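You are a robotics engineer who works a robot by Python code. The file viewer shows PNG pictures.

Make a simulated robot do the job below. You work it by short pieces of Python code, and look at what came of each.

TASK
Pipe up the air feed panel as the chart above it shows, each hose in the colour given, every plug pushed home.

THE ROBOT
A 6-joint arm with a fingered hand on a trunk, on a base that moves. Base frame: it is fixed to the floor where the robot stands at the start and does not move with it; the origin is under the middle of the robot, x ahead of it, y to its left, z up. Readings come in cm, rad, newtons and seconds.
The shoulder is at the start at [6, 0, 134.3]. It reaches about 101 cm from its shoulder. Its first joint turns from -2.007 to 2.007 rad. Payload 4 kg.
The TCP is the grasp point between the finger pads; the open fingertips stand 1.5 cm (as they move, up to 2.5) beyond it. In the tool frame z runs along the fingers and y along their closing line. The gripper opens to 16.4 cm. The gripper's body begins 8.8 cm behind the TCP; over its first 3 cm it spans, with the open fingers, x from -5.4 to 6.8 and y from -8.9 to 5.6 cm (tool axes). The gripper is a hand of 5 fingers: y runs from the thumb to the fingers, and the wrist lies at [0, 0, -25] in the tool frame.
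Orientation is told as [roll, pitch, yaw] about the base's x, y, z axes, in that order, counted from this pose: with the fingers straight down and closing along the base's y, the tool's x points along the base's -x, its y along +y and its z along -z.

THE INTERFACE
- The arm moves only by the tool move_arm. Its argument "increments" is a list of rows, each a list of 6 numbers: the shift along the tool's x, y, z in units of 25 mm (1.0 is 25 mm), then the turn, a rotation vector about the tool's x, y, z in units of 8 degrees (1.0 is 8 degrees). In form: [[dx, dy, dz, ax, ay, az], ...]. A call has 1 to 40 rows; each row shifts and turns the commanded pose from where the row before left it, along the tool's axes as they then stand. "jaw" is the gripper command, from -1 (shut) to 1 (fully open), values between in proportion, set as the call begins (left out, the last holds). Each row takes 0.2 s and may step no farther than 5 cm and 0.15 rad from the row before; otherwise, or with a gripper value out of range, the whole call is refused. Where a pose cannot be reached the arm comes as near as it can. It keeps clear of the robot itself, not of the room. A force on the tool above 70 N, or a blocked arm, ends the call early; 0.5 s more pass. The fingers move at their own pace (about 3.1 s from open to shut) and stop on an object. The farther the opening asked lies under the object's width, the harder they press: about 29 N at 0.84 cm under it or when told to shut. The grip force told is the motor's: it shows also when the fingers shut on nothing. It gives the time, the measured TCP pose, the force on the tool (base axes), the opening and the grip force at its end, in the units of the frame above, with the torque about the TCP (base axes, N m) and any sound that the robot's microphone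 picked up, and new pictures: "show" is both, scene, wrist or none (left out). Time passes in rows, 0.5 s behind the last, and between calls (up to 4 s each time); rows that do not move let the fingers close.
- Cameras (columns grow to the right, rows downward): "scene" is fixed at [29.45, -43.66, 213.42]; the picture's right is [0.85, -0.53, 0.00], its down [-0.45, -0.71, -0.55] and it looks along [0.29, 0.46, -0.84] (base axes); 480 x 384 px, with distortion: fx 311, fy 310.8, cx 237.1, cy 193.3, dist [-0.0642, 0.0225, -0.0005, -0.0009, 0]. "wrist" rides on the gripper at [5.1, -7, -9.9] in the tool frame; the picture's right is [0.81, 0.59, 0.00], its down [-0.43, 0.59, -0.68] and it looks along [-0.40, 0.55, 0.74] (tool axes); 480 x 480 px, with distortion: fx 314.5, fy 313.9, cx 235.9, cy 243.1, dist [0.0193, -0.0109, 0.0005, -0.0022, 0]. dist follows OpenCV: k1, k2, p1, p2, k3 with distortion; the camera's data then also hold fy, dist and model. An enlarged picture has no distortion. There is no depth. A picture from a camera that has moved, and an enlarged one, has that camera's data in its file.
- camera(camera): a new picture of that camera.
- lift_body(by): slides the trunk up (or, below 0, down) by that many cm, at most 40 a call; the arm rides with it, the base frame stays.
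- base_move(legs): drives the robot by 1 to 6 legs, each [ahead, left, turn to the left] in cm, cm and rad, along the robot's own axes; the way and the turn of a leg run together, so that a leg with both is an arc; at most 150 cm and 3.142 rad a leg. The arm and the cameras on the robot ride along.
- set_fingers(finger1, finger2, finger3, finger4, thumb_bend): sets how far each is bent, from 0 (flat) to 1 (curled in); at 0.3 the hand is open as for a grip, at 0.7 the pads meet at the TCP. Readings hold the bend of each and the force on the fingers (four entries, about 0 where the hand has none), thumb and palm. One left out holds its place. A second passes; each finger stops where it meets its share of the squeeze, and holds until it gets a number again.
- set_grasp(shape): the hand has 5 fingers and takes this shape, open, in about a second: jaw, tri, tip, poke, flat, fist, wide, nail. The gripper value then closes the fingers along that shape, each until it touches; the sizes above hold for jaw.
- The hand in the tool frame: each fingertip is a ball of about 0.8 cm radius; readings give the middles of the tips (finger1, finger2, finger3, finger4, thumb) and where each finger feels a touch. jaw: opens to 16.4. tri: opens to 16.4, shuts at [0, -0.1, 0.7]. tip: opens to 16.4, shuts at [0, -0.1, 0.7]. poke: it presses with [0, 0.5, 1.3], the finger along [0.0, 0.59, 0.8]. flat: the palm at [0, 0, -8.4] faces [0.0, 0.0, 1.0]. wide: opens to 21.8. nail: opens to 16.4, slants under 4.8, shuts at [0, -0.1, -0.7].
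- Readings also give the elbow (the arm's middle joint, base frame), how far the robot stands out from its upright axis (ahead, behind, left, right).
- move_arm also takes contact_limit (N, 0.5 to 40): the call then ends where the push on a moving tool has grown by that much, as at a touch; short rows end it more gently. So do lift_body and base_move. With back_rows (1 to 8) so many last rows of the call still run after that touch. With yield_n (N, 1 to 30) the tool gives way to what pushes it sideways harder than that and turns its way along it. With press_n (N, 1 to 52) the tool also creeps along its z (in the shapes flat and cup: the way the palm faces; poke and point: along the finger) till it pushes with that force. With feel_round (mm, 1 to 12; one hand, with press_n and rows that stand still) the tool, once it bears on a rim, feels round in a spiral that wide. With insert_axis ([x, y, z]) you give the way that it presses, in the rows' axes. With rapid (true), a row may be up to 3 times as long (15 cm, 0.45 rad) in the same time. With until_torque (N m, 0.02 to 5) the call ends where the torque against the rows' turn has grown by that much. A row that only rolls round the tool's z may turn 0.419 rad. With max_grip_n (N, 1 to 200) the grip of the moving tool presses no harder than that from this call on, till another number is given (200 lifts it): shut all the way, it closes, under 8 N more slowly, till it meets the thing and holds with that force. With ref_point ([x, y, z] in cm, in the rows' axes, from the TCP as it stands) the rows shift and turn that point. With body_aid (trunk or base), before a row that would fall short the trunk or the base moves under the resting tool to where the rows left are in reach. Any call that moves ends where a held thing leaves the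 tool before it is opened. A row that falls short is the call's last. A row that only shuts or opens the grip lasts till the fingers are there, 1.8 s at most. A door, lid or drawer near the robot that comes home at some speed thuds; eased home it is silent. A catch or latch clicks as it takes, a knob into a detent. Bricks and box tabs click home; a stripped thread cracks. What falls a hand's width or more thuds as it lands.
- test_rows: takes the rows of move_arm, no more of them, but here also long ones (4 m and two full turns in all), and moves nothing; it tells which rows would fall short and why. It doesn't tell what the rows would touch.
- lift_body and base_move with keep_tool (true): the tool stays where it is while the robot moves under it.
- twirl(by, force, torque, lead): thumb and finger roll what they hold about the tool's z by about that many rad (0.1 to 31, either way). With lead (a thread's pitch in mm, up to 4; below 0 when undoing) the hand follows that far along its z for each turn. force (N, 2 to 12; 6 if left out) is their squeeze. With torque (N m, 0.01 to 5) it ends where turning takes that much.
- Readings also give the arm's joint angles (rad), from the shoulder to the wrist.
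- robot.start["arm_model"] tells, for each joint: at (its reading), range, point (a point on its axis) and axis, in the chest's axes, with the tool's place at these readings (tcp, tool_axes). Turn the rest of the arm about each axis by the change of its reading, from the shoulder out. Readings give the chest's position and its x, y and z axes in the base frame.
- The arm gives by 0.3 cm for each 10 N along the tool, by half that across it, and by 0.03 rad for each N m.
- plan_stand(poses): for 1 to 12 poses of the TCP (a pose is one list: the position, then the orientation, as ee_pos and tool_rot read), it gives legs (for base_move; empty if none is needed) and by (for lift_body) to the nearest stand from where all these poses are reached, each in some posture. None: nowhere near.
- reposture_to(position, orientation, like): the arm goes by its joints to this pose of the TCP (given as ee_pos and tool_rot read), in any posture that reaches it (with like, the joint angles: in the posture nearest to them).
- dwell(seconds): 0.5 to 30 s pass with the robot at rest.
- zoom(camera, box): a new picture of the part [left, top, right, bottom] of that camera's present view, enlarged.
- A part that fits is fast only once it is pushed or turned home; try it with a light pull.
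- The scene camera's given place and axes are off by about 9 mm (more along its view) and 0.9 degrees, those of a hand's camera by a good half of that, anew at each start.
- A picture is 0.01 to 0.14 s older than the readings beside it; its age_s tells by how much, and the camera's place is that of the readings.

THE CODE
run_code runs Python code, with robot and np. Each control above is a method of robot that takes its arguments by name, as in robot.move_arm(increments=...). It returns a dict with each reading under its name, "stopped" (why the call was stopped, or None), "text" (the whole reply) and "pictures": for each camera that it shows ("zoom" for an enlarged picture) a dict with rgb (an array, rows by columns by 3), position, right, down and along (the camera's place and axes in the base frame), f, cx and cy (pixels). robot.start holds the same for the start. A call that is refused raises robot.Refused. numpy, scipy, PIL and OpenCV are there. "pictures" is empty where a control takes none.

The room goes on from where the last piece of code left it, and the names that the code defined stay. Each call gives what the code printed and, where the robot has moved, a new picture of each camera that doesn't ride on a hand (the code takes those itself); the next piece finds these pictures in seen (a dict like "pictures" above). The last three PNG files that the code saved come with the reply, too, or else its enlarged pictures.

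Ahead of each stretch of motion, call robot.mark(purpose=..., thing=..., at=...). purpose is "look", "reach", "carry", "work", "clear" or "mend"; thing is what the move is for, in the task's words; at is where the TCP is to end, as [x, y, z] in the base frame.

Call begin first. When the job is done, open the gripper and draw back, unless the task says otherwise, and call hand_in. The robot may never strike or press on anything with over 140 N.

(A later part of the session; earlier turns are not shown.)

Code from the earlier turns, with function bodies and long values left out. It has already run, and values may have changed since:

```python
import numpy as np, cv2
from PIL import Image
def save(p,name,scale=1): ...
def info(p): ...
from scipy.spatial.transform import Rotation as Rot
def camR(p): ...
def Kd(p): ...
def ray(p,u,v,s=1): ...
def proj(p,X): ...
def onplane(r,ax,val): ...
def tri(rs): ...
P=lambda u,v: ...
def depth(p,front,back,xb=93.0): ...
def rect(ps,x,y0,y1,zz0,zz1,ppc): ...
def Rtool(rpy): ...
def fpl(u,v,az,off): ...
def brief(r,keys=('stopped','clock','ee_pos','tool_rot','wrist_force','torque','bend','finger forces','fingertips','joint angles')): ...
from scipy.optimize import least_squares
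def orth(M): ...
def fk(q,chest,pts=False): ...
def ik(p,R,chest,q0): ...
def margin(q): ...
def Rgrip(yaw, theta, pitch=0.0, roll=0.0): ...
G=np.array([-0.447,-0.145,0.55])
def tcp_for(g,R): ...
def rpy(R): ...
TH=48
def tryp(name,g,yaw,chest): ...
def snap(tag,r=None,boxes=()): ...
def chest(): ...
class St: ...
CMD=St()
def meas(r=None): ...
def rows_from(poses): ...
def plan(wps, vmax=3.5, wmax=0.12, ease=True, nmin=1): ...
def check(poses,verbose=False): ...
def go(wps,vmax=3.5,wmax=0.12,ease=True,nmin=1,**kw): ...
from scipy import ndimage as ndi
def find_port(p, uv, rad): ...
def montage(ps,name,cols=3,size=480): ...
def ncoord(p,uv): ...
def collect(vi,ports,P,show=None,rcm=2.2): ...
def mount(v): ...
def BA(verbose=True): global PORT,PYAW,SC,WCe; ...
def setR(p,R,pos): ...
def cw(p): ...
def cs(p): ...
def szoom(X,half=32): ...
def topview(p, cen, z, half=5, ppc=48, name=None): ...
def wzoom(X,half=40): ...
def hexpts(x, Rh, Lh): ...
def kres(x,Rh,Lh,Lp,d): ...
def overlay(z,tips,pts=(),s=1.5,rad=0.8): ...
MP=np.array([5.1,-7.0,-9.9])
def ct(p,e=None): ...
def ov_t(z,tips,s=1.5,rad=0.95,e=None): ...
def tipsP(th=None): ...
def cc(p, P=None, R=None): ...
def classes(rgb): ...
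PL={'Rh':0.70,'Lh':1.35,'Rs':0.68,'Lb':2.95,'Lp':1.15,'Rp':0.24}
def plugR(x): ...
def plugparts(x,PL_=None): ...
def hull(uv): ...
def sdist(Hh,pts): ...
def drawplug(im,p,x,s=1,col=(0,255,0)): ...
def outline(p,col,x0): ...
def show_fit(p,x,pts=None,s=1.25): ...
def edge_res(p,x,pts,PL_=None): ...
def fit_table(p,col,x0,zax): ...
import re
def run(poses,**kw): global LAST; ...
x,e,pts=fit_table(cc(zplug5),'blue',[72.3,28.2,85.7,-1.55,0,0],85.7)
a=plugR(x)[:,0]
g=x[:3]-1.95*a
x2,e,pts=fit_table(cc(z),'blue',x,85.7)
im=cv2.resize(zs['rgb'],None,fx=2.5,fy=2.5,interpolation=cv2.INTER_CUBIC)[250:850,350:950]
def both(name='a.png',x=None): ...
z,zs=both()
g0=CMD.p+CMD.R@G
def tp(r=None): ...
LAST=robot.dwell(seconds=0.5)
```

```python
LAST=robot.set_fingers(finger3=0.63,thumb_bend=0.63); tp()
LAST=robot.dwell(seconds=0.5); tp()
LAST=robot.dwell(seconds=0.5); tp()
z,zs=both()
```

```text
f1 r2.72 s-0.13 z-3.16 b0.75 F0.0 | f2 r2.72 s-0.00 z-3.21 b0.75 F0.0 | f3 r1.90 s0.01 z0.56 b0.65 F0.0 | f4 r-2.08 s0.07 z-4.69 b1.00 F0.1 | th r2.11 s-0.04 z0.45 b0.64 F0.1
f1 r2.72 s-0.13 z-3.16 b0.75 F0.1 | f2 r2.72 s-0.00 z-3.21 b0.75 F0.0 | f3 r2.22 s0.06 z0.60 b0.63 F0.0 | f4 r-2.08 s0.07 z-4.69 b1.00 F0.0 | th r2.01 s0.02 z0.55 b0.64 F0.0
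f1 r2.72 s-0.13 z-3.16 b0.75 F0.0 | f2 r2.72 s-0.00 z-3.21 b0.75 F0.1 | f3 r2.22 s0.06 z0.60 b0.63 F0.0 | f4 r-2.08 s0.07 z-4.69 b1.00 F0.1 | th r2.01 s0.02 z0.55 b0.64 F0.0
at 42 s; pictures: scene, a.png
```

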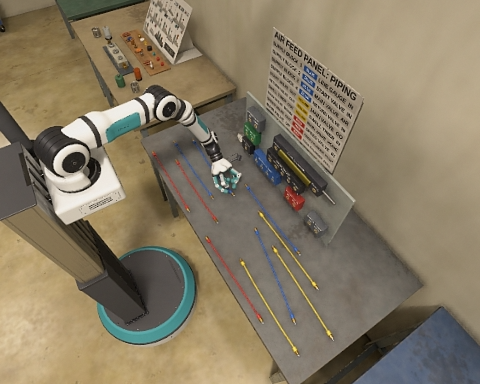

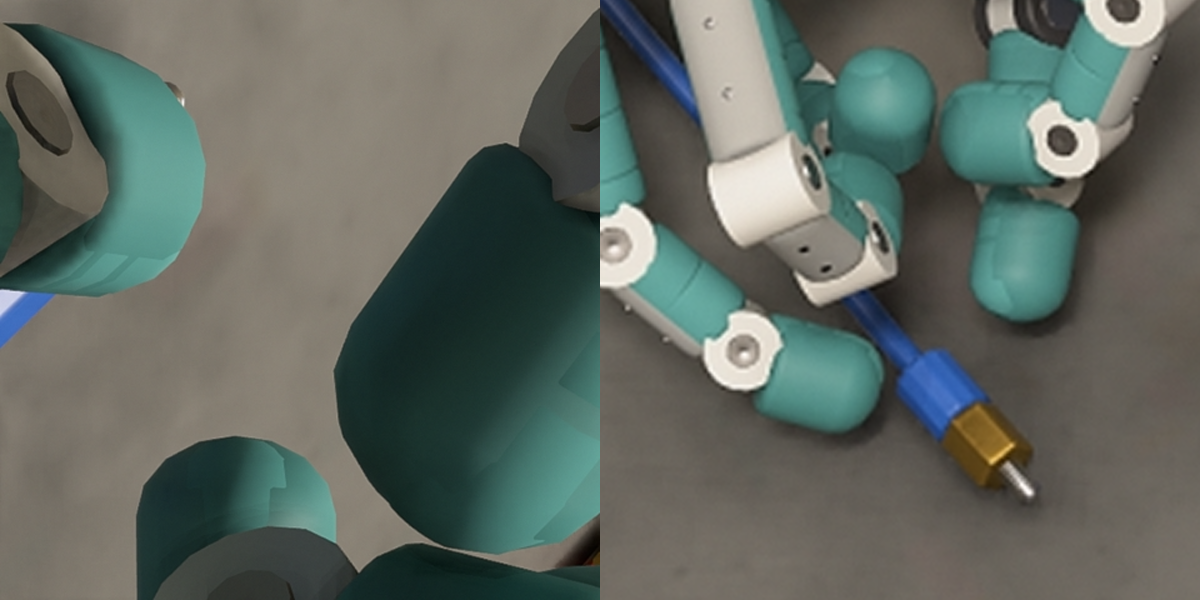

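```python
AZ=54.;TH=28
def Rgrip(yaw,theta=None,pitch=0.,roll=0.):
    th=np.radians(TH if theta is None else theta);c,s_=np.cos(np.radians(AZ)),np.sin(np.radians(AZ))
    a=np.array([1.,0,0]);l=np.array([0,1.,0]);n=np.array([0,0,1.])
    z=np.sin(th)*a-np.cos(th)*n;u=np.cos(th)*a+np.sin(th)*n;v=-l
    R=np.array([c*u-s_*v,s_*u+c*v,z]).T
    return Rot.from_euler('xyz',[roll,-pitch,yaw],degrees=True).as_matrix()@R
U=np.array([np.cos(np.radians(AZ)),np.sin(np.radians(AZ)),0]); G=0.4*U+[0,0,0.6]
xs,e,pts=fit_table(zs,'blue',x,85.7); print(xs[:3],np.degrees(xs[3:]),e)
yaw=np.degrees(xs[3]); R=Rgrip(yaw); gp=xs[:3]+[-0.1,0.4,0]-1.7*plugR(xs)[:,0]
go([(gp-9*R[:,2]+[0,0,0.5],R)])
LAST=robot.set_grasp(shape='jaw'); tp()
p,z=wzoom(gp,60); x,e,pts=fit_table(cc(z),'blue',xs,85.7); print(x[:3],np.degrees(x[3:]),e)
Image.fromarray(np.hstack([cv2.resize(p['rgb'],None,fx=1.25,fy=1.25),show_fit(cc(z),x,pts)])).save('a.png')
```

```text
[72.8   27.838 85.7  ] [-84.222   0.      4.596] 0.017490655538791176
rows 9 margin 23 deg, max dq 0.13, min|q5| 39, end q [-15.  74.  83. 132. -39.  -3.]
t 43.8 g [72.143 34.238 93.889] dp [ 0.04   0.106 -0.259] dr [-0.1  -0.23 -0.17] F [-0.2, -0.1, 0.3]
f1 r8.53 s0.07 z0.72 b0.33 F0.0 | f2 r8.52 s-0.03 z0.85 b0.32 F0.0 | f3 r8.78 s-0.08 z0.84 b0.31 F0.0 | f4 r7.66 s0.00 z1.06 b0.36 F0.1 | th r8.53 s-0.04 z0.82 b0.33 F0.1
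[72.46  28.009 85.7  ] [-84.726   0.     11.137] 0.017281918545088686
at 45 s; pictures: scene, a.png
```

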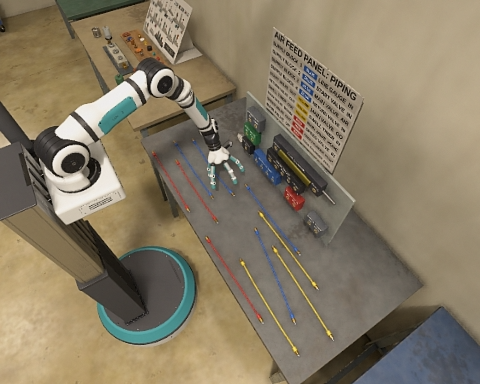

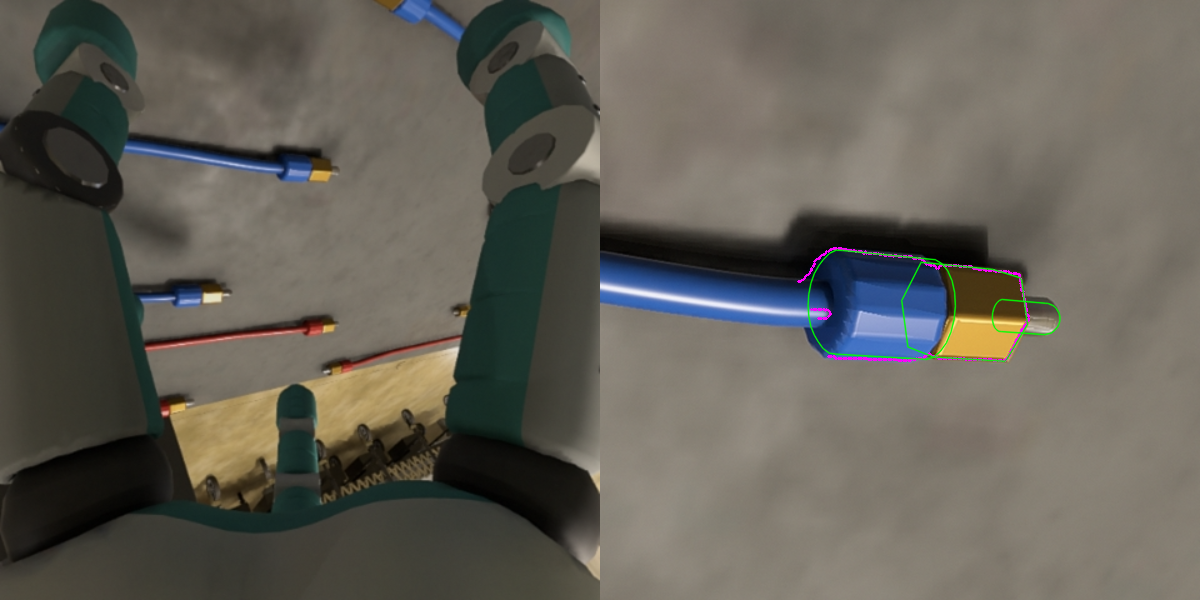

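```python
CMD.p=CMD.p+[0.05,0.03,-0.25]
x,e,pts=fit_table(cc(z),'blue',xs,85.7); print(x[:3],np.degrees(x[3:]),e)
LAST=robot.set_fingers(finger1=.635,finger3=.635,finger2=.55,finger4=.59,thumb_bend=.59); tp()
R=Rgrip(np.degrees(x[3])); gp=x[:3]-1.75*plugR(x)[:,0]
go([([gp[0],gp[1],87.6],R)]); tp()
p,z=wzoom(gp,70); x2,e,pts=fit_table(cc(z),'blue',x,85.7); print(x2[:3],np.degrees(x2[3:]),e)
Image.fromarray(np.hstack([cv2.resize(p['rgb'],None,fx=1.25,fy=1.25),show_fit(cc(z),x2,pts)])).save('a.png')
```

```text
[72.624 28.276 85.7  ] [-84.107   0.     69.343] 0.015283619753069607
f1 r3.45 s-0.01 z0.93 b0.56 F0.0 | f2 r4.45 s-0.02 z1.00 b0.51 F0.0 | f3 r3.59 s-0.05 z0.86 b0.56 F0.0 | f4 r3.54 s-0.01 z0.94 b0.56 F0.0 | th r3.15 s-0.09 z0.77 b0.59 F0.0
rows 5 margin 32 deg, max dq 0.05, min|q5| 36, end q [-11.  83.  75. 128. -36.  -2.]
t 47.7 g [72.421 30.037 87.47 ] dp [-0.019  0.022 -0.132] dr [-0.2  -0.18 -0.43] F [-0.2, -0.3, 0.9]
f1 r2.25 s-0.00 z0.58 b0.63 F0.1 | f2 r3.89 s0.04 z0.70 b0.55 F0.1 | f3 r2.26 s-0.05 z0.63 b0.63 F0.1 | f4 r3.06 s0.08 z0.69 b0.59 F0.1 | th r2.95 s-0.01 z0.70 b0.59 F0.0
[72.798 28.062 85.7  ] [-84.509   0.     65.438] 0.015569748775543726
at 48 s; pictures: scene, a.png
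```

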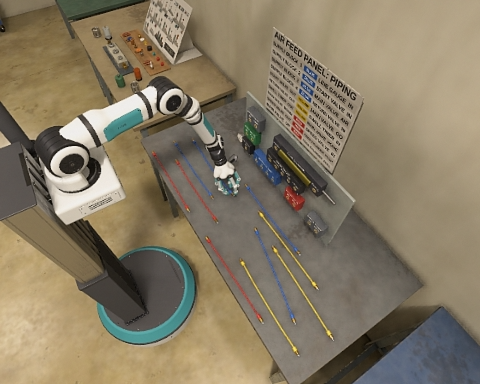

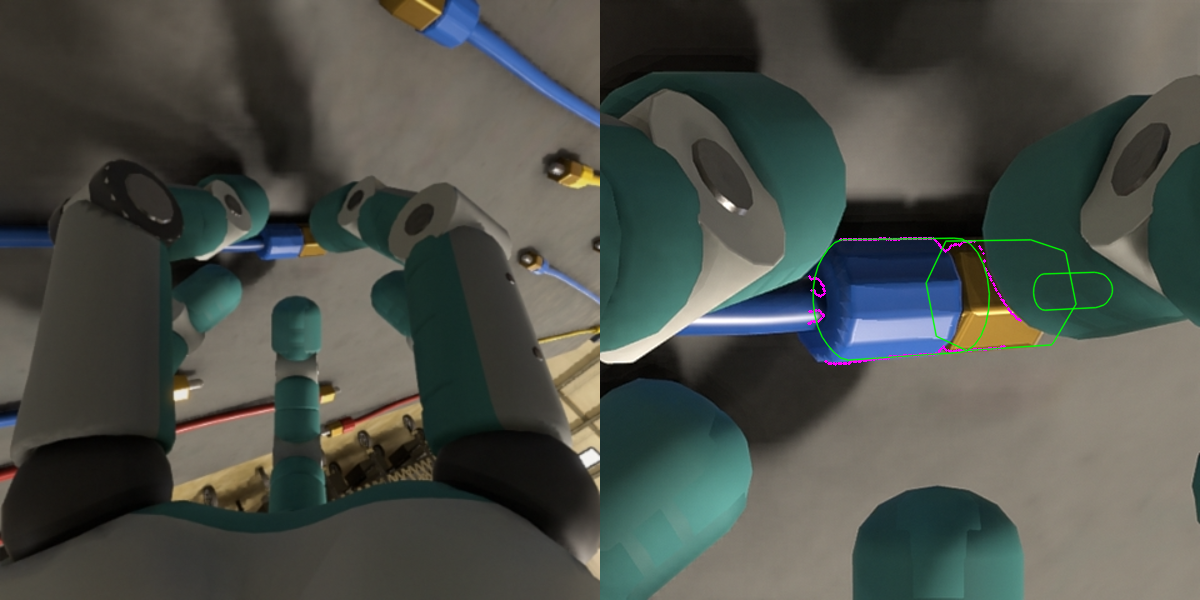

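```python
CMD.p=CMD.p+[0,0,-0.08]
go([([72.55,30.0,86.6],R)],vmax=0.3,ease=False,contact_limit=16); tp()
if not LAST['stopped']:
    go([([72.55,30.0,85.95],R)],vmax=0.3,ease=False,contact_limit=12); tp()
pm,Rm=meas(); print([(pm+Rm@t).round(2).tolist() for t in LAST['fingertips']])
z,zs=both()
```

```text
rows 4 margin 36 deg, max dq 0.01, min|q5| 36, end q [-11.  85.  73. 128. -36.  -2.]
t 49.0 g [72.472 30.019 87.237] dp [-0.075  0.018  0.638] dr [ 0.1  -0.2  -0.41] F [-3.1, -1.0, 13.6]
  > touch: [-, -, -, [-2.5, -1.21, 1.6], [-0.54, -2.9, 1.39]]
f1 r2.25 s-0.00 z0.58 b0.63 F0.1 | f2 r3.89 s0.04 z0.70 b0.55 F0.0 | f3 r2.26 s-0.05 z0.63 b0.63 F0.1 | f4 r2.88 s-0.12 z0.49 b0.60 F5.2 | th r2.83 s-0.04 z0.53 b0.59 F8.4
rows 3 margin 36 deg, max dq 0.03, min|q5| 37, end q [-11.  86.  72. 128. -37.  -3.]
t 50.1 g [72.523 29.999 87.006] dp [-0.025 -0.002  1.058] dr [ 0.21 -0.46 -0.4 ] F [-1.0, -0.7, 25.3]
  > touch: [-, -, -, [-2.41, -1.28, 1.39], [-0.48, -2.82, 1.25]]
f1 r2.25 s-0.00 z0.58 b0.63 F0.0 | f2 r3.89 s0.04 z0.70 b0.55 F0.0 | f3 r2.26 s-0.05 z0.63 b0.63 F0.0 | f4 r2.86 s-0.13 z0.50 b0.61 F7.9 | th r2.70 s-0.04 z0.44 b0.59 F17.0
[[74.68, 29.96, 87.18], [72.77, 26.88, 88.55], [70.43, 29.48, 87.12], [70.53, 32.2, 85.85], [73.85, 32.52, 85.94]]
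at 50 s; pictures: scene, a.png
```

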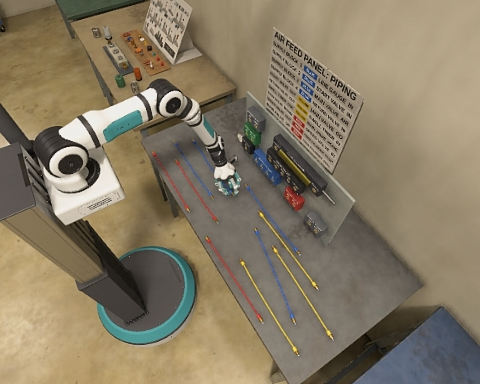

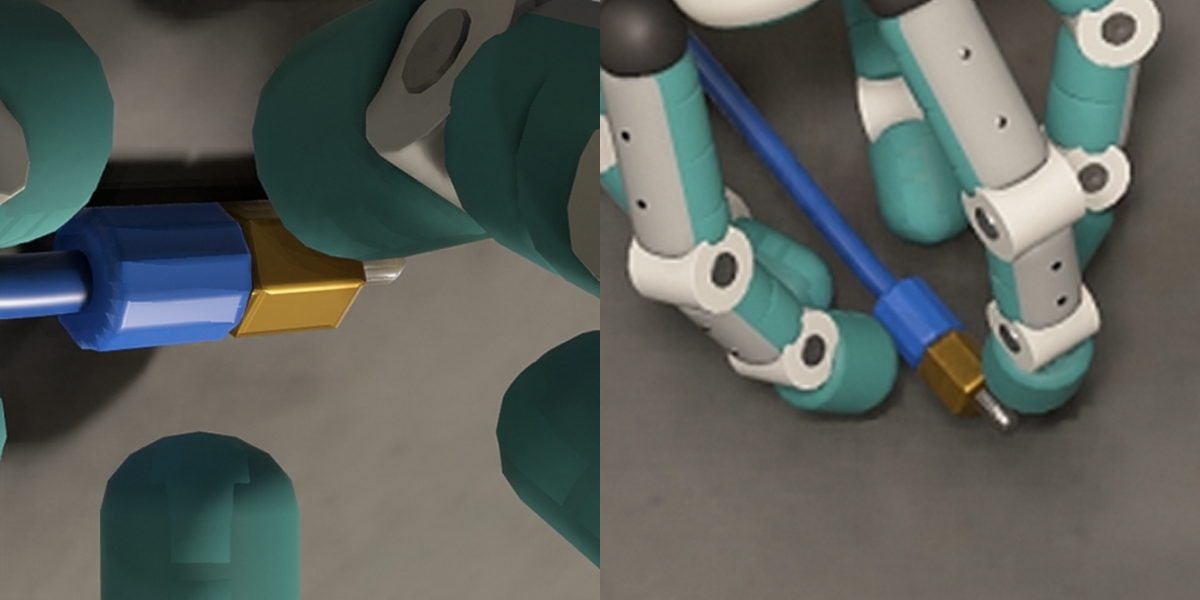

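```python
def setcfg(az,th,gu,gz):
    global AZ,TH,U,G
    AZ,TH=az,th;U=np.array([np.cos(np.radians(AZ)),np.sin(np.radians(AZ)),0]);G=gu*U+np.array([0,0,gz])
setcfg(18.,46,-0.37,0.6)
yaw=-84.3; R=Rgrip(yaw); gp=np.array([72.5,30.05,85.7])
g0=CMD.p+CMD.R@G
go([(g0+[0,0,3],CMD.R),(gp-6*R[:,2],R)])
LAST=robot.set_grasp(shape='poke'); tp()
LAST=robot.set_fingers(finger3=0.645,thumb_bend=0.645); tp()
LAST=robot.dwell(seconds=1.5); tp()
LAST=robot.set_fingers(finger4=1); tp()
LAST=robot.dwell(seconds=1.5); tp()
p,z=wzoom(gp,60); x,e,pts=fit_table(cc(z),'blue',x,85.7); print(x[:3],np.degrees(x[3:]),e)
Image.fromarray(show_fit(cc(z),x,pts)).save('a.png'); pm,Rm=meas(); print(pm-CMD.p)
```

```text
rows 9 margin 24 deg, max dq 0.17, min|q5| 37, end q [-21.  89.  66. 124. -57.  42.]
STOP stopped in row 4: the held thing left the tool; the commanded pose is now the measured one
t 51.2 g [72.185 30.599 88.397] dp [0. 0. 0.] dr [0. 0. 0.] F [0.1, -0.6, 0.3]
f1 r2.43 s-0.03 z-2.81 b0.75 F0.0 | f2 r2.50 s0.06 z-2.92 b0.75 F0.0 | f3 r2.44 s0.13 z-3.12 b0.76 F0.1 | f4 r2.46 s0.04 z-2.89 b0.76 F0.1 | th r-0.42 s0.01 z0.56 b0.84 F0.0
f1 r2.67 s-0.17 z-3.10 b0.75 F0.0 | f2 r2.72 s0.02 z-3.19 b0.75 F0.0 | f3 r0.49 s0.03 z-2.53 b0.83 F0.0 | f4 r2.61 s0.00 z-3.16 b0.76 F0.0 | th r2.66 s-0.04 z1.16 b0.33 F0.0
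f1 r2.67 s-0.17 z-3.10 b0.75 F0.0 | f2 r2.72 s0.02 z-3.19 b0.75 F0.0 | f3 r1.01 s0.02 z-0.47 b0.74 F0.0 | f4 r2.61 s0.00 z-3.16 b0.76 F0.0 | th r1.96 s-0.08 z0.55 b0.65 F0.0
f1 r2.67 s-0.17 z-3.10 b0.75 F0.0 | f2 r2.72 s0.02 z-3.19 b0.75 F0.0 | f3 r1.97 s-0.04 z0.64 b0.64 F0.0 | f4 r0.53 s0.08 z-2.63 b0.83 F0.0 | th r1.96 s-0.08 z0.55 b0.65 F0.0
f1 r2.67 s-0.17 z-3.10 b0.75 F0.1 | f2 r2.72 s0.02 z-3.19 b0.75 F0.0 | f3 r1.97 s-0.04 z0.64 b0.64 F0.0 | f4 r-2.10 s-0.04 z-4.65 b1.00 F0.0 | th r1.96 s-0.08 z0.55 b0.65 F0.0
[72.609 28.292 85.7  ] [-87.713   0.      0.247] 0.015235708758597461
[-0.02  0.05  0.02]
at 58 s; pictures: scene, a.png
```

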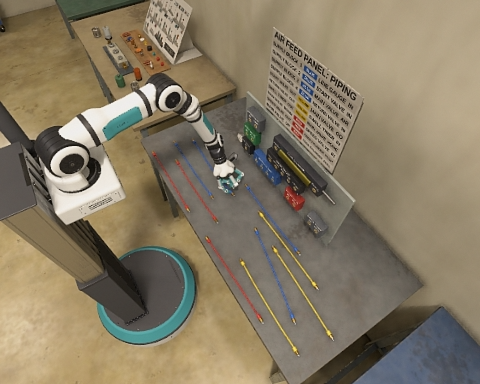

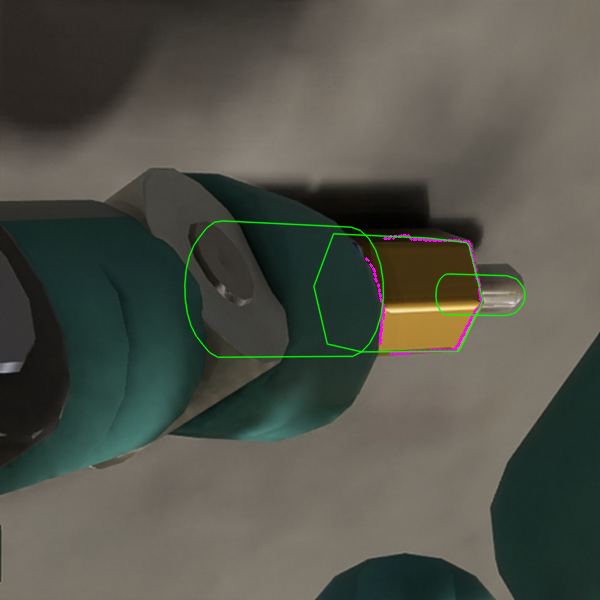

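```python
def pose_est():
    # mean of the three independent pose readings, and of the commanded pose
    pm,Rm=meas();pc=robot.camera(camera='wrist')['pictures']['wrist'];p2=np.array(pc['position'])-CMD.R@MP
    p3,_=fk(np.array(LAST['joint angles']),chest());return pm,p2,p3
def sync(k=0.5,show=False):
    pm,p2,p3=pose_est()
    if show: print('est-cmd',pm-CMD.p,p2-CMD.p,p3-CMD.p)
    CMD.p=CMD.p+k*((pm+p2)/2-CMD.p)
def tipsP():
    Rg=Rgrip(0);t=np.array(LAST['fingertips']);return ((t[4]-G)@Rg.T).round(2),((t[2]-G)@Rg.T).round(2)
sync(0.6,True)
go([([72.45,30.6,87.6],R)]); sync(0.5,True)
p,z=wzoom(gp,60); x,e,pts=fit_table(cc(z),'blue',[72.6,28.2,85.7,np.radians(-84.3),0,0],85.7); print(x[:3],np.degrees(x[3:]),e)
Image.fromarray(show_fit(cc(z),x,pts)).save('a.png'); tp(); print(tipsP())
```

```text
est-cmd [-0.02  0.05  0.02] [0.04 0.03 0.05] [0.187 0.19  0.203]
rows 8 margin 26 deg, max dq 0.14, min|q5| 37, end q [-17.  91.  65. 120. -55.  43.]
t 60.3 g [72.475 30.567 87.737] dp [ 0.027 -0.034  0.137] dr [ 0.05  0.19 -0.  ] F [0.1, -0.4, -0.2]
est-cmd [ 0.027 -0.034  0.137] [ 0.127 -0.2    0.007] [0.112 0.176 0.193]
Traceback (most recent call last):
  File "code44", line 13, in <module>
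    p,z=wzoom(gp,60); x,e,pts=fit_table(cc(z),'blue',[72.6,28.2,85.7,np.radians(-84.3),0,0],85.7); print(x[:3],np.degrees(x[3:]),e)
                              ~~~~~~~~~^^^^^^^^^^^^^^^^^^^^^^^^^^^^^^^^^^^^^^^^^^^^^^^^^^^^^^^^^^
  File "code33", line 5, in fit_table
    x0=np.array(x0,float);pts,cen=outline(p,col,x0);pts=pts[::max(1,len(pts)//250)];best=None
                                                                    ~~~^^^^^
TypeError: object of type 'NoneType' has no len()
at 60 s; pictures: scene, 141_zoom.png
```

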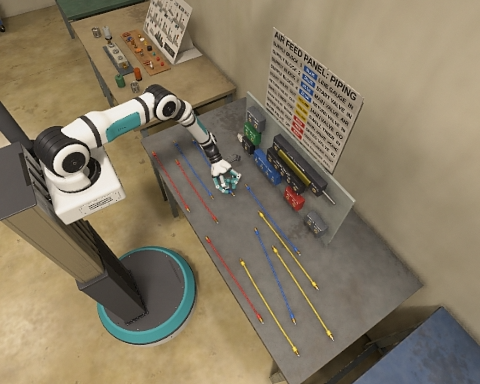

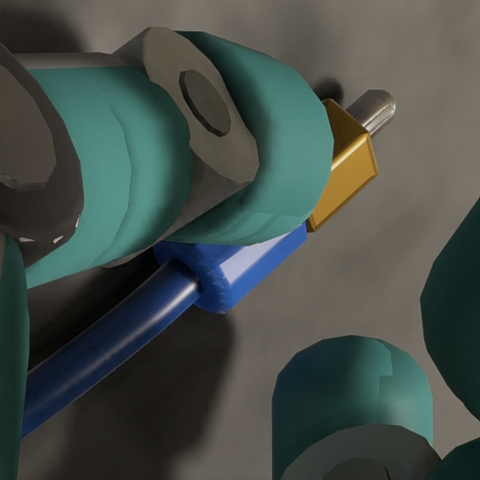

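```python
go([([72.45,30.15,86.8],R)],vmax=0.6,ease=False)
go([([72.45,30.15,86.08],R)],vmax=0.25,ease=False,contact_limit=2.5); tp(); print(tipsP()); sync(0.4,True)
p,z=wzoom(gp,60); x,e,pts=fit_table(cc(z),'blue',[72.6,28.2,85.7,np.radians(-84.3),0,0],85.7); print(x[:3],np.degrees(x[3:]),e)
Rp=Rot.from_euler('z',yaw,degrees=True).as_matrix(); print('hex front rel G',Rp.T@(x[:3]-CMD.p-CMD.R@G))
Image.fromarray(show_fit(cc(z),x,pts)).save('a.png')
```

```text
rows 2 margin 26 deg, max dq 0.02, min|q5| 55, end q [-17.  93.  63. 120. -55.  43.]
t 61.2 g [72.495 30.257 86.837] dp [0.047 0.106 0.037] dr [0.03 0.23 0.02] F [-0.3, 0.9, -0.4]
rows 3 margin 26 deg, max dq 0.01, min|q5| 55, end q [-17.  94.  62. 120. -55.  43.]
t 62.2 g [72.475 29.997 86.147] dp [ 0.027 -0.154  0.067] dr [0.03 0.23 0.02] F [0.2, -0.6, 0.7]
f1 r2.67 s-0.17 z-3.10 b0.75 F0.0 | f2 r2.72 s0.02 z-3.19 b0.75 F0.1 | f3 r2.02 s-0.07 z0.62 b0.64 F0.3 | f4 r-2.10 s-0.04 z-4.65 b1.00 F0.1 | th r1.96 s-0.08 z0.55 b0.65 F0.0
(array([-0.25,  1.84, -0.19]), array([-0.12, -1.94, -0.15]))
est-cmd [ 0.027 -0.154  0.067] [-0.003 -0.18  -0.013] [-0.047  0.141  0.179]
[72.77  28.241 85.7  ] [-85.657   0.     -4.506] 0.013537469832187985
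hex front rel G [ 1.865  0.131 -0.391]
at 62 s; pictures: scene, a.png
```

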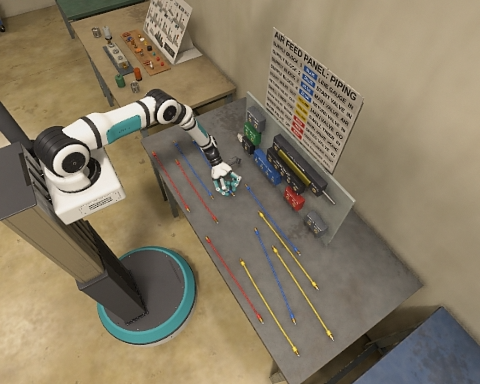

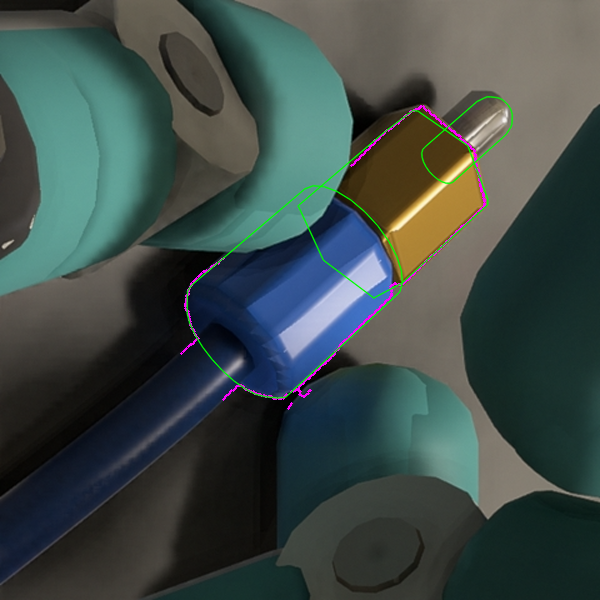

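```python
def tq(): 
    t=np.array(LAST['fingertips']);m=re.search(r'touch: (.*)',LAST['text']);s=''
    if m:
        tt=eval(m.group(1).replace('-,','None,').replace('-]','None]'));Rg=Rgrip(0)
        s=[None if a is None else ((np.array(a)-t[i])@Rg.T).round(2).tolist() for i,a in enumerate(tt)]
    print('t',LAST['clock'],'th,f3',*tipsP(),'b',LAST['bend'][4],LAST['bend'][2],'F',LAST['finger forces'][4],LAST['finger forces'][2],'touch rel',s)
LAST=robot.set_fingers(finger3=0.68,thumb_bend=0.68); tq()
LAST=robot.dwell(seconds=0.5); tq()
LAST=robot.dwell(seconds=1); tq()
z,zs=both()
```

```text
t 63.4 th,f3 [-0.12  0.73  0.28] [ 0.14 -1.38 -0.08] b 0.68 0.66 F 7.9 7.6 touch rel [None, None, [-0.03, 0.54, -0.2], None, [0.13, -0.36, -0.56]]
t 63.9 th,f3 [-0.26  0.78  0.4 ] [ 0.14 -1.38 -0.08] b 0.67 0.66 F 7.5 7.3 touch rel [None, None, [-0.08, 0.56, -0.08], None, [0.28, -0.36, -0.63]]
t 64.9 th,f3 [-0.26  0.78  0.4 ] [ 0.14 -1.38 -0.08] b 0.67 0.66 F 7.5 7.3 touch rel [None, None, [-0.08, 0.53, -0.11], None, [0.24, -0.42, -0.67]]
at 65 s; pictures: scene, a.png
```

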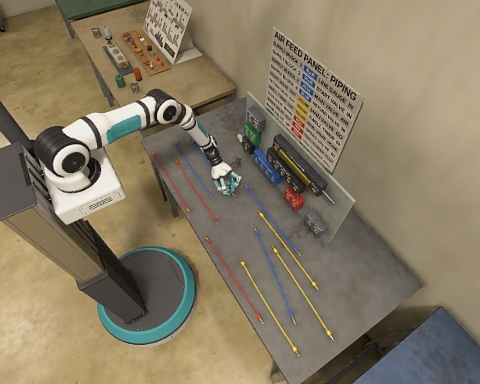

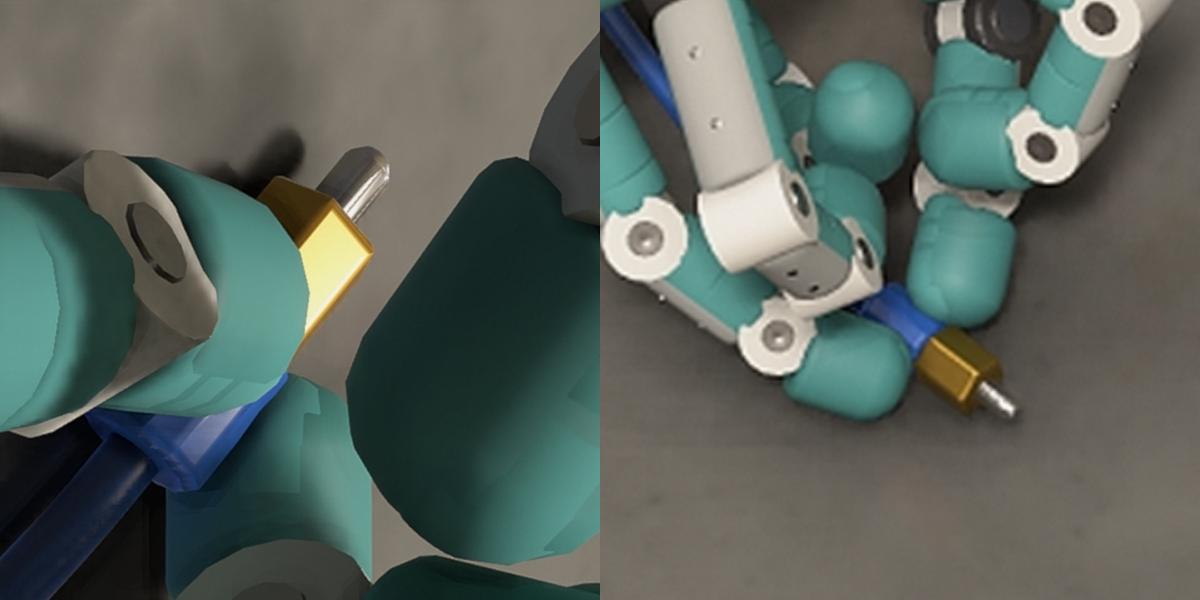

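```python
robot.mark(purpose='carry',thing='blue hose plug to SUPPLY BLOCK 1',at=[88.5,35.2,93.6])
g0=CMD.p+CMD.R@G
go([(g0+[0,0,1.5],CMD.R)],vmax=0.5,ease=False); tq()
if not LAST['stopped']:
    go([(g0+[1,1,6],CMD.R)],vmax=1.5); tq()
z,zs=both(); sync(0.4)
```

```text
rows 3 margin 26 deg, max dq 0.02, min|q5| 55, end q [-17.  91.  65. 120. -55.  43.]
t 66.0 g [72.515 30.207 87.557] dp [ 0.063  0.123 -0.034] dr [0.05 0.19 0.05] F [-0.1, -0.2, 0.2]
  > touch: [-, -, [-0.68, 0.57, 0.8], -, [-0.31, -0.48, 0.77]]
t 66.0 th,f3 [-0.26  0.78  0.4 ] [ 0.14 -1.38 -0.08] b 0.67 0.66 F 7.4 7.2 touch rel [None, None, [-0.07, 0.63, -0.13], None, [0.33, -0.42, -0.57]]
rows 6 margin 25 deg, max dq 0.03, min|q5| 55, end q [-18.  85.  70. 121. -56.  42.]
t 67.7 g [73.353 31.187 92.067] dp [-0.097  0.103 -0.024] dr [ 0.1   0.32 -0.08] F [-0.4, -0.2, -0.3]
  > touch: [-, -, [-0.76, 0.56, 0.79], -, [-0.43, -0.52, 0.84]]
t 67.7 th,f3 [-0.26  0.78  0.4 ] [ 0.14 -1.38 -0.08] b 0.67 0.66 F 7.4 7.2 touch rel [None, None, [-0.13, 0.61, -0.18], None, [0.29, -0.42, -0.71]]
at 68 s; pictures: scene, a.png
```

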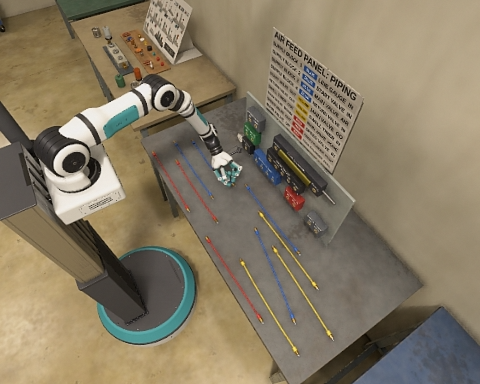

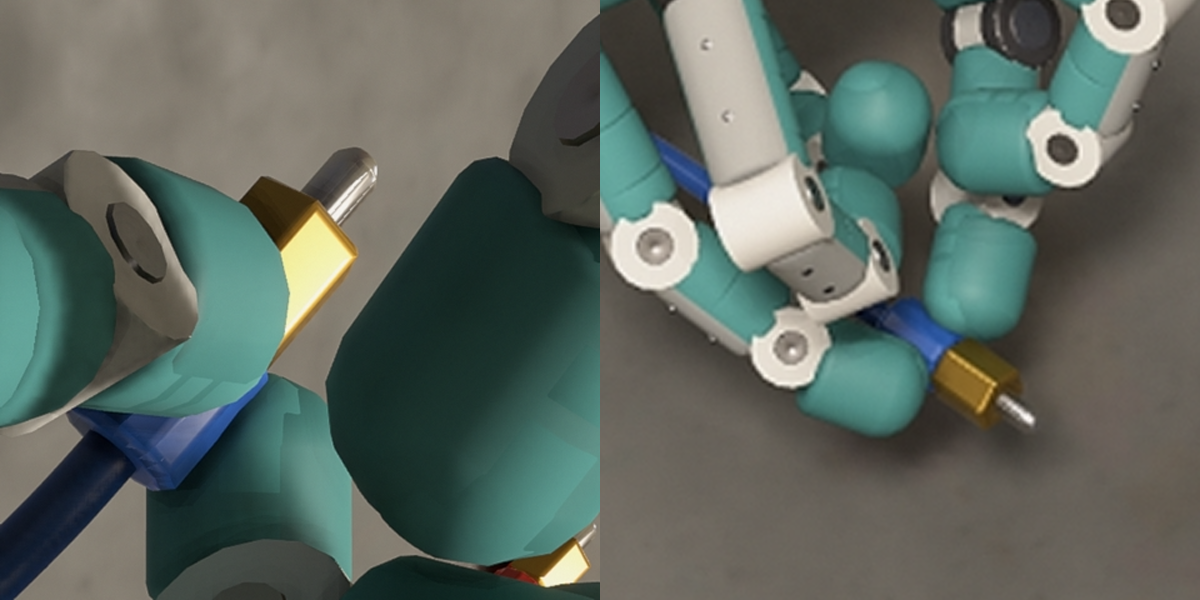

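```python
def cg(p):
    # wrist picture with the camera placed in the grip frame (ahead,left,up about G)
    Rg=Rgrip(0);t=ct(p);return setR(p,Rg@camR(t),Rg@(t['position']-G))
def mask_edges(p,col):
    c=classes(p['rgb']);m=c['brass']|c[col];m=ndi.binary_fill_holes(ndi.binary_closing(m|(c['hot']&ndi.binary_dilation(m,iterations=25)),iterations=2))
    teal=ndi.binary_opening(c['teal'],iterations=1)
    edge=m&~ndi.binary_erosion(m,border_value=1)&~ndi.binary_dilation(teal&~m,iterations=4)
    return np.argwhere(edge)[:,::-1].astype(float),m,teal
def grad_edges(p,x,part,w,teal,skip=None):
    # strongest colour step across the model's outline of one part
    parts=plugparts(x);Hs=[hull(proj(p,P)) for P in parts];Hh=Hs[part];im=cv2.GaussianBlur(p['rgb'].astype(np.float32),(0,0),1.0);out=[];cen=Hh.mean(0)
    for a_,b_ in zip(Hh,np.roll(Hh,-1,0)):
        L=np.linalg.norm(b_-a_)
        if L<1: continue
        t=(b_-a_)/L;n=np.array([t[1],-t[0]]);n*=np.sign(n@(a_-cen))
        for s_ in np.arange(min(1.5,L/2),L,3.):
            q=a_+t*s_
            if any(sdist(Hs[j],q[None])[0]<4 for j in range(3) if j!=part): continue
            o=np.arange(-w,w+.1,.5);P_=q+o[:,None]*n
            if P_.min()<1 or P_.max()>478 or teal[P_[:,1].astype(int),P_[:,0].astype(int)].any(): continue
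            v=np.stack([ndi.map_coordinates(im[...,c],[P_[:,1],P_[:,0]],order=1) for c in range(3)],1);gr=np.linalg.norm(v[2:]-v[:-2],axis=1)
            pk=[i for i in range(1,len(gr)-1) if gr[i]>=gr[i-1] and gr[i]>=gr[i+1] and gr[i]>max(3.5,0.35*gr.max())]
            if pk: out.append(P_[pk[-1]+1])
    return np.array(out).reshape(-1,2)
def axis_off(x,c):
    a=plugR(x)[:,0];d=c-x[:3];return d-(d@a)*a
def fit_hand(p,col,x0,cmid,sig=0.06,extra=None,gates=(0.35,0.2,0.08,0.05)):
    pts,m,teal=mask_edges(p,col);x=np.array(x0,float);ppc=p['f']/((x[:3]-p['position'])@p['along']);pin=np.zeros((0,2));best=None
    for r0 in (0,.35,.7):
        x=np.array(x0,float);x[5]+=r0
        for it,gate in enumerate(gates):
            use=pts[np.abs(edge_res(p,x,pts))<gate];use=use[::max(1,len(use)//200)]
            pin=grad_edges(p,x,2,max(4,gate*ppc*0.8),teal) if it else np.zeros((0,2))
            def f(y):
                r_=[edge_res(p,y,use)/0.015]
                if len(pin): r_.append(sdist(hull(proj(p,plugparts(y)[2])),pin)/ppc/0.015)
                r_=np.concatenate(r_);r_=np.sign(r_)*np.sqrt(np.log1p(r_**2) if it else 2*(np.sqrt(1+r_**2)-1))*0.35
                return np.r_[r_,axis_off(y,cmid)/sig,(y[3:5]-x0[3:5])/0.3,extra(y) if extra else []]
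            s=least_squares(f,x,max_nfev=25);x=s.x
        score=(np.abs(edge_res(p,x,pts))<0.02).sum()+(3*(np.abs(sdist(hull(proj(p,plugparts(x)[2])),pin))<0.02*ppc).sum() if len(pin) else 0)
        if best is None or score>best[0]: best=(score,x.copy(),np.vstack([use,pin]))
    return best[1],best[2]
def contact_mid(n=3):
    m=re.search(r'touch: (.*)',LAST['text']);tt=eval(m.group(1).replace('-,','None,').replace('-]','None]'));Rg=Rgrip(0)
    return Rg@((np.array(tt[2])+np.array(tt[4]))/2-G)
cm=contact_mid(); print(cm)
zg=cg(z); xh,pts=fit_hand(zg,'blue',[1.85,0.15,0.1,0.2,0.17,0],cm); print(xh[:3],np.degrees(xh[3:]),axis_off(xh,cm))
def hand2world(xh,P=None,R=None):
    P=CMD.p if P is None else P;R=CMD.R if R is None else R
    Rw=R@Rgrip(0).T;e=Rot.from_matrix(Rw@plugR(xh)).as_euler('xyz');return np.r_[P+R@G+Rw@xh[:3],e[2],-e[1],e[0]]
xw=hand2world(xh); print(xw[:3],np.degrees(xw[3:]))
Image.fromarray(np.hstack([show_fit(zg,xh,pts),show_fit(zs,xw+[0.1,-0.4,0,0,0,0],None,2.5)[180:780,300:900]])).save('a.png')
```

```text
[ 0.023 -0.203 -0.286]
[ 1.872  0.13  -0.375] [ 4.459  2.492 37.887] [ 0.007 -0.188  0.17 ]
[73.775 29.264 91.704] [-79.841   2.492  37.887]
at 68 s; pictures: a.png
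```

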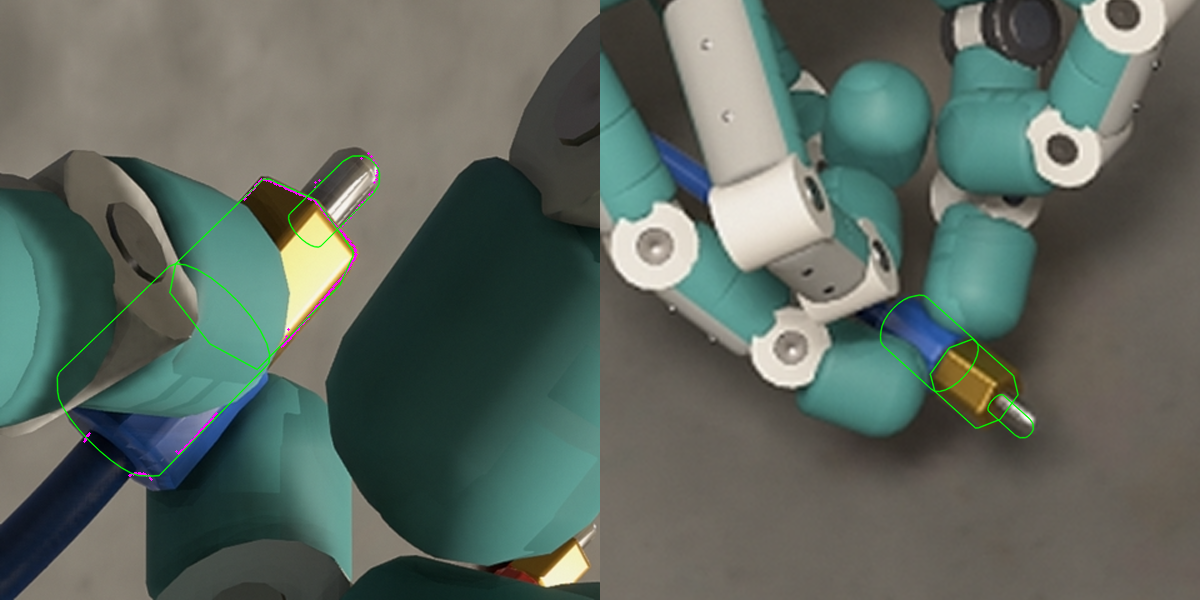

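```python
def fit_pts(p,s,hx=(),sl=(),pin=(),corners=(),cmid=None,sig=0.08,x0=None,extra=None,verbose=True):
    cv=lambda L:(np.array(L,float).reshape(-1,2)+.5)/s-.5
    sets=[cv(hx),cv(sl),cv(pin)];co=cv(corners);x0=np.array([1.85,0,0,0.1,0.1,0]) if x0 is None else np.array(x0,float);sol=[]
    a6=np.radians(np.arange(6)*60);V=np.stack([np.full(6,-.03),(PL['Rh']-.01)*np.cos(a6),(PL['Rh']-.01)*np.sin(a6)],1)
    def f(y):
        ps=plugparts(y);r_=[sdist(hull(proj(p,P)),q)/1.2 for P,q in zip(ps,sets) if len(q)]
        if len(co):
            uv=proj(p,y[:3]+V@plugR(y).T);d=co[:,None]-uv[None];j=np.linalg.norm(d,axis=2).argmin(1);r_.append(d[np.arange(len(co)),j].ravel()/1.5)
        if cmid is not None: r_.append(axis_off(y,cmid)/sig)
        if extra: r_.append(extra(y))
        return np.concatenate(r_)
    for r0 in (0,.26,.52,.78):
        xi=x0.copy();xi[5]=r0;sol.append(least_squares(f,xi,loss='soft_l1',max_nfev=60))
    b=min(sol,key=lambda s_:s_.cost);sd=np.sqrt(np.diag(np.linalg.pinv(b.jac.T@b.jac)))
    if verbose: print('cost %.1f'%b.cost,b.x[:3],np.degrees(b.x[3:]).round(1),'sd',sd[:3],np.degrees(sd[3:]).round(1),'off',None if cmid is None else axis_off(b.x,cmid))
    return b.x,np.vstack(sets+[co])
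kw=dict(corners=[(262,176),(321,201),(357,253)],hx=[(243,198),(283,355),(320,307)],sl=[(74,412),(140,482),(175,490),(205,462),(266,388)],pin=[(302,186),(336,153),(362,148),(377,168),(375,186),(345,222)])
xh,pts=fit_pts(zg,1.25,cmid=cm,**kw); xh2,_=fit_pts(zg,1.25,cmid=cm,sig=1,**kw)
xw=hand2world(xh); print(xw[:3],np.degrees(xw[3:]))
Image.fromarray(np.hstack([show_fit(zg,xh,pts),show_fit(zs,xw+[0.1,-0.4,0,0,0,0],None,2.5)[180:780,300:900]])).save('a.png')
```

```text
cost 14.5 [ 1.825  0.223 -0.277] [ 9.1 -0.3 41.2] sd [0.027 0.034 0.039] [0.9 0.9 1.5] off [ 0.021 -0.135 -0.017]
cost 13.0 [ 1.793  0.26  -0.233] [ 8.2 -1.  41.6] sd [0.035 0.042 0.049] [1.  1.  1.4] off [ 0.028 -0.203 -0.085]
[73.863 29.319 91.802] [-75.242  -0.255  41.221]
at 68 s; pictures: a.png
```

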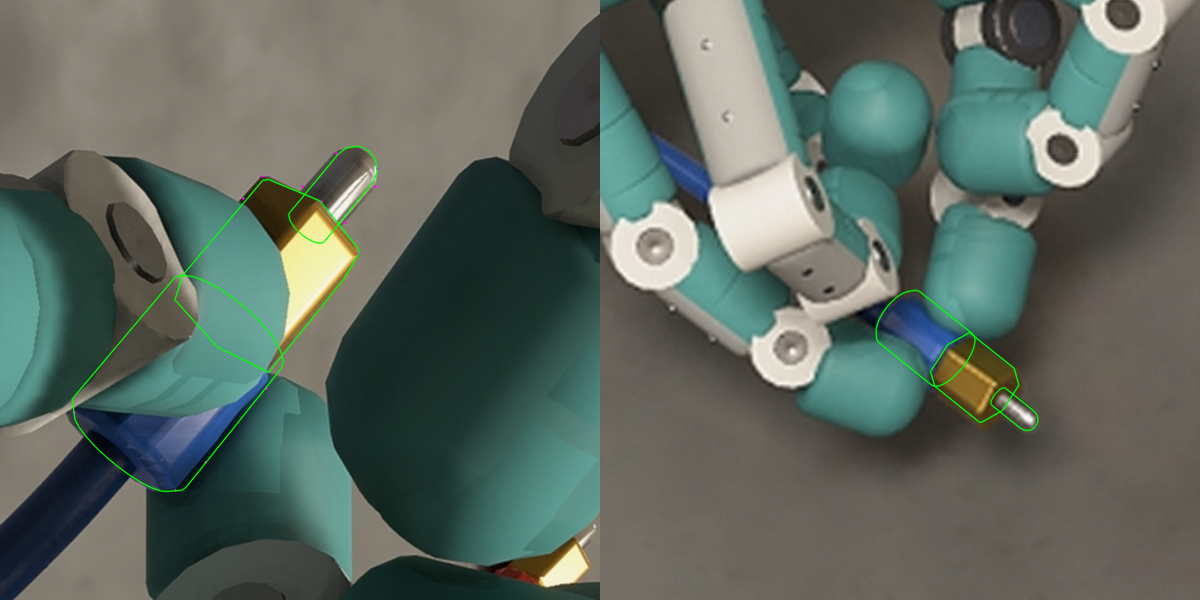

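```python
def pose_for(xh,X,yaw=None,pitch=0.,roll=0.):
    Rd=Rot.from_euler('xyz',[roll,-pitch,PYAW if yaw is None else yaw],degrees=True).as_matrix()
    Rw=Rd@plugR(np.r_[xh[:5],0]).T;return np.array(X,float)-Rw@xh[:3],Rw@Rgrip(0)
def nrm(): return np.array([np.cos(np.radians(PYAW)),np.sin(np.radians(PYAW)),0])
g1,R1=pose_for(xh,PORT['S1']-3.0*nrm())
go([([79,32,94.5],Rgrip(-45)),(g1,R1)],vmax=2.5,wmax=0.1); tq(); sync(0.4)
v=snap('S1pre',boxes=[(205,115,325,235),(180,0,340,160)]); 
Image.fromarray(np.hstack([cv2.resize(v['full']['rgb'],None,fx=1.25,fy=1.25),show_fit(cg(v['zooms'][0]),xh)])).save('a.png')
zs=szoom([80,45,90],45); save(zs,'b.png',2)
```

```text
rows 16 margin 26 deg, max dq 0.14, min|q5| 31, end q [ -7.  78.  86.  21. -31.  64.]
t 71.4 g [85.786 35.133 93.128] dp [ 0.096 -0.127 -0.211] dr [-0.16 -0.01  0.04] F [0.5, 0.0, -0.4]
  > touch: [-, -, [-0.71, 0.59, 0.86], -, [-0.44, -0.59, 0.78]]
t 71.4 th,f3 [-0.26  0.78  0.4 ] [ 0.14 -1.38 -0.08] b 0.67 0.66 F 7.4 7.1 touch rel [None, None, [-0.04, 0.6, -0.19], None, [0.23, -0.35, -0.69]]
at 71 s; pictures: scene, a.png, b.png
```

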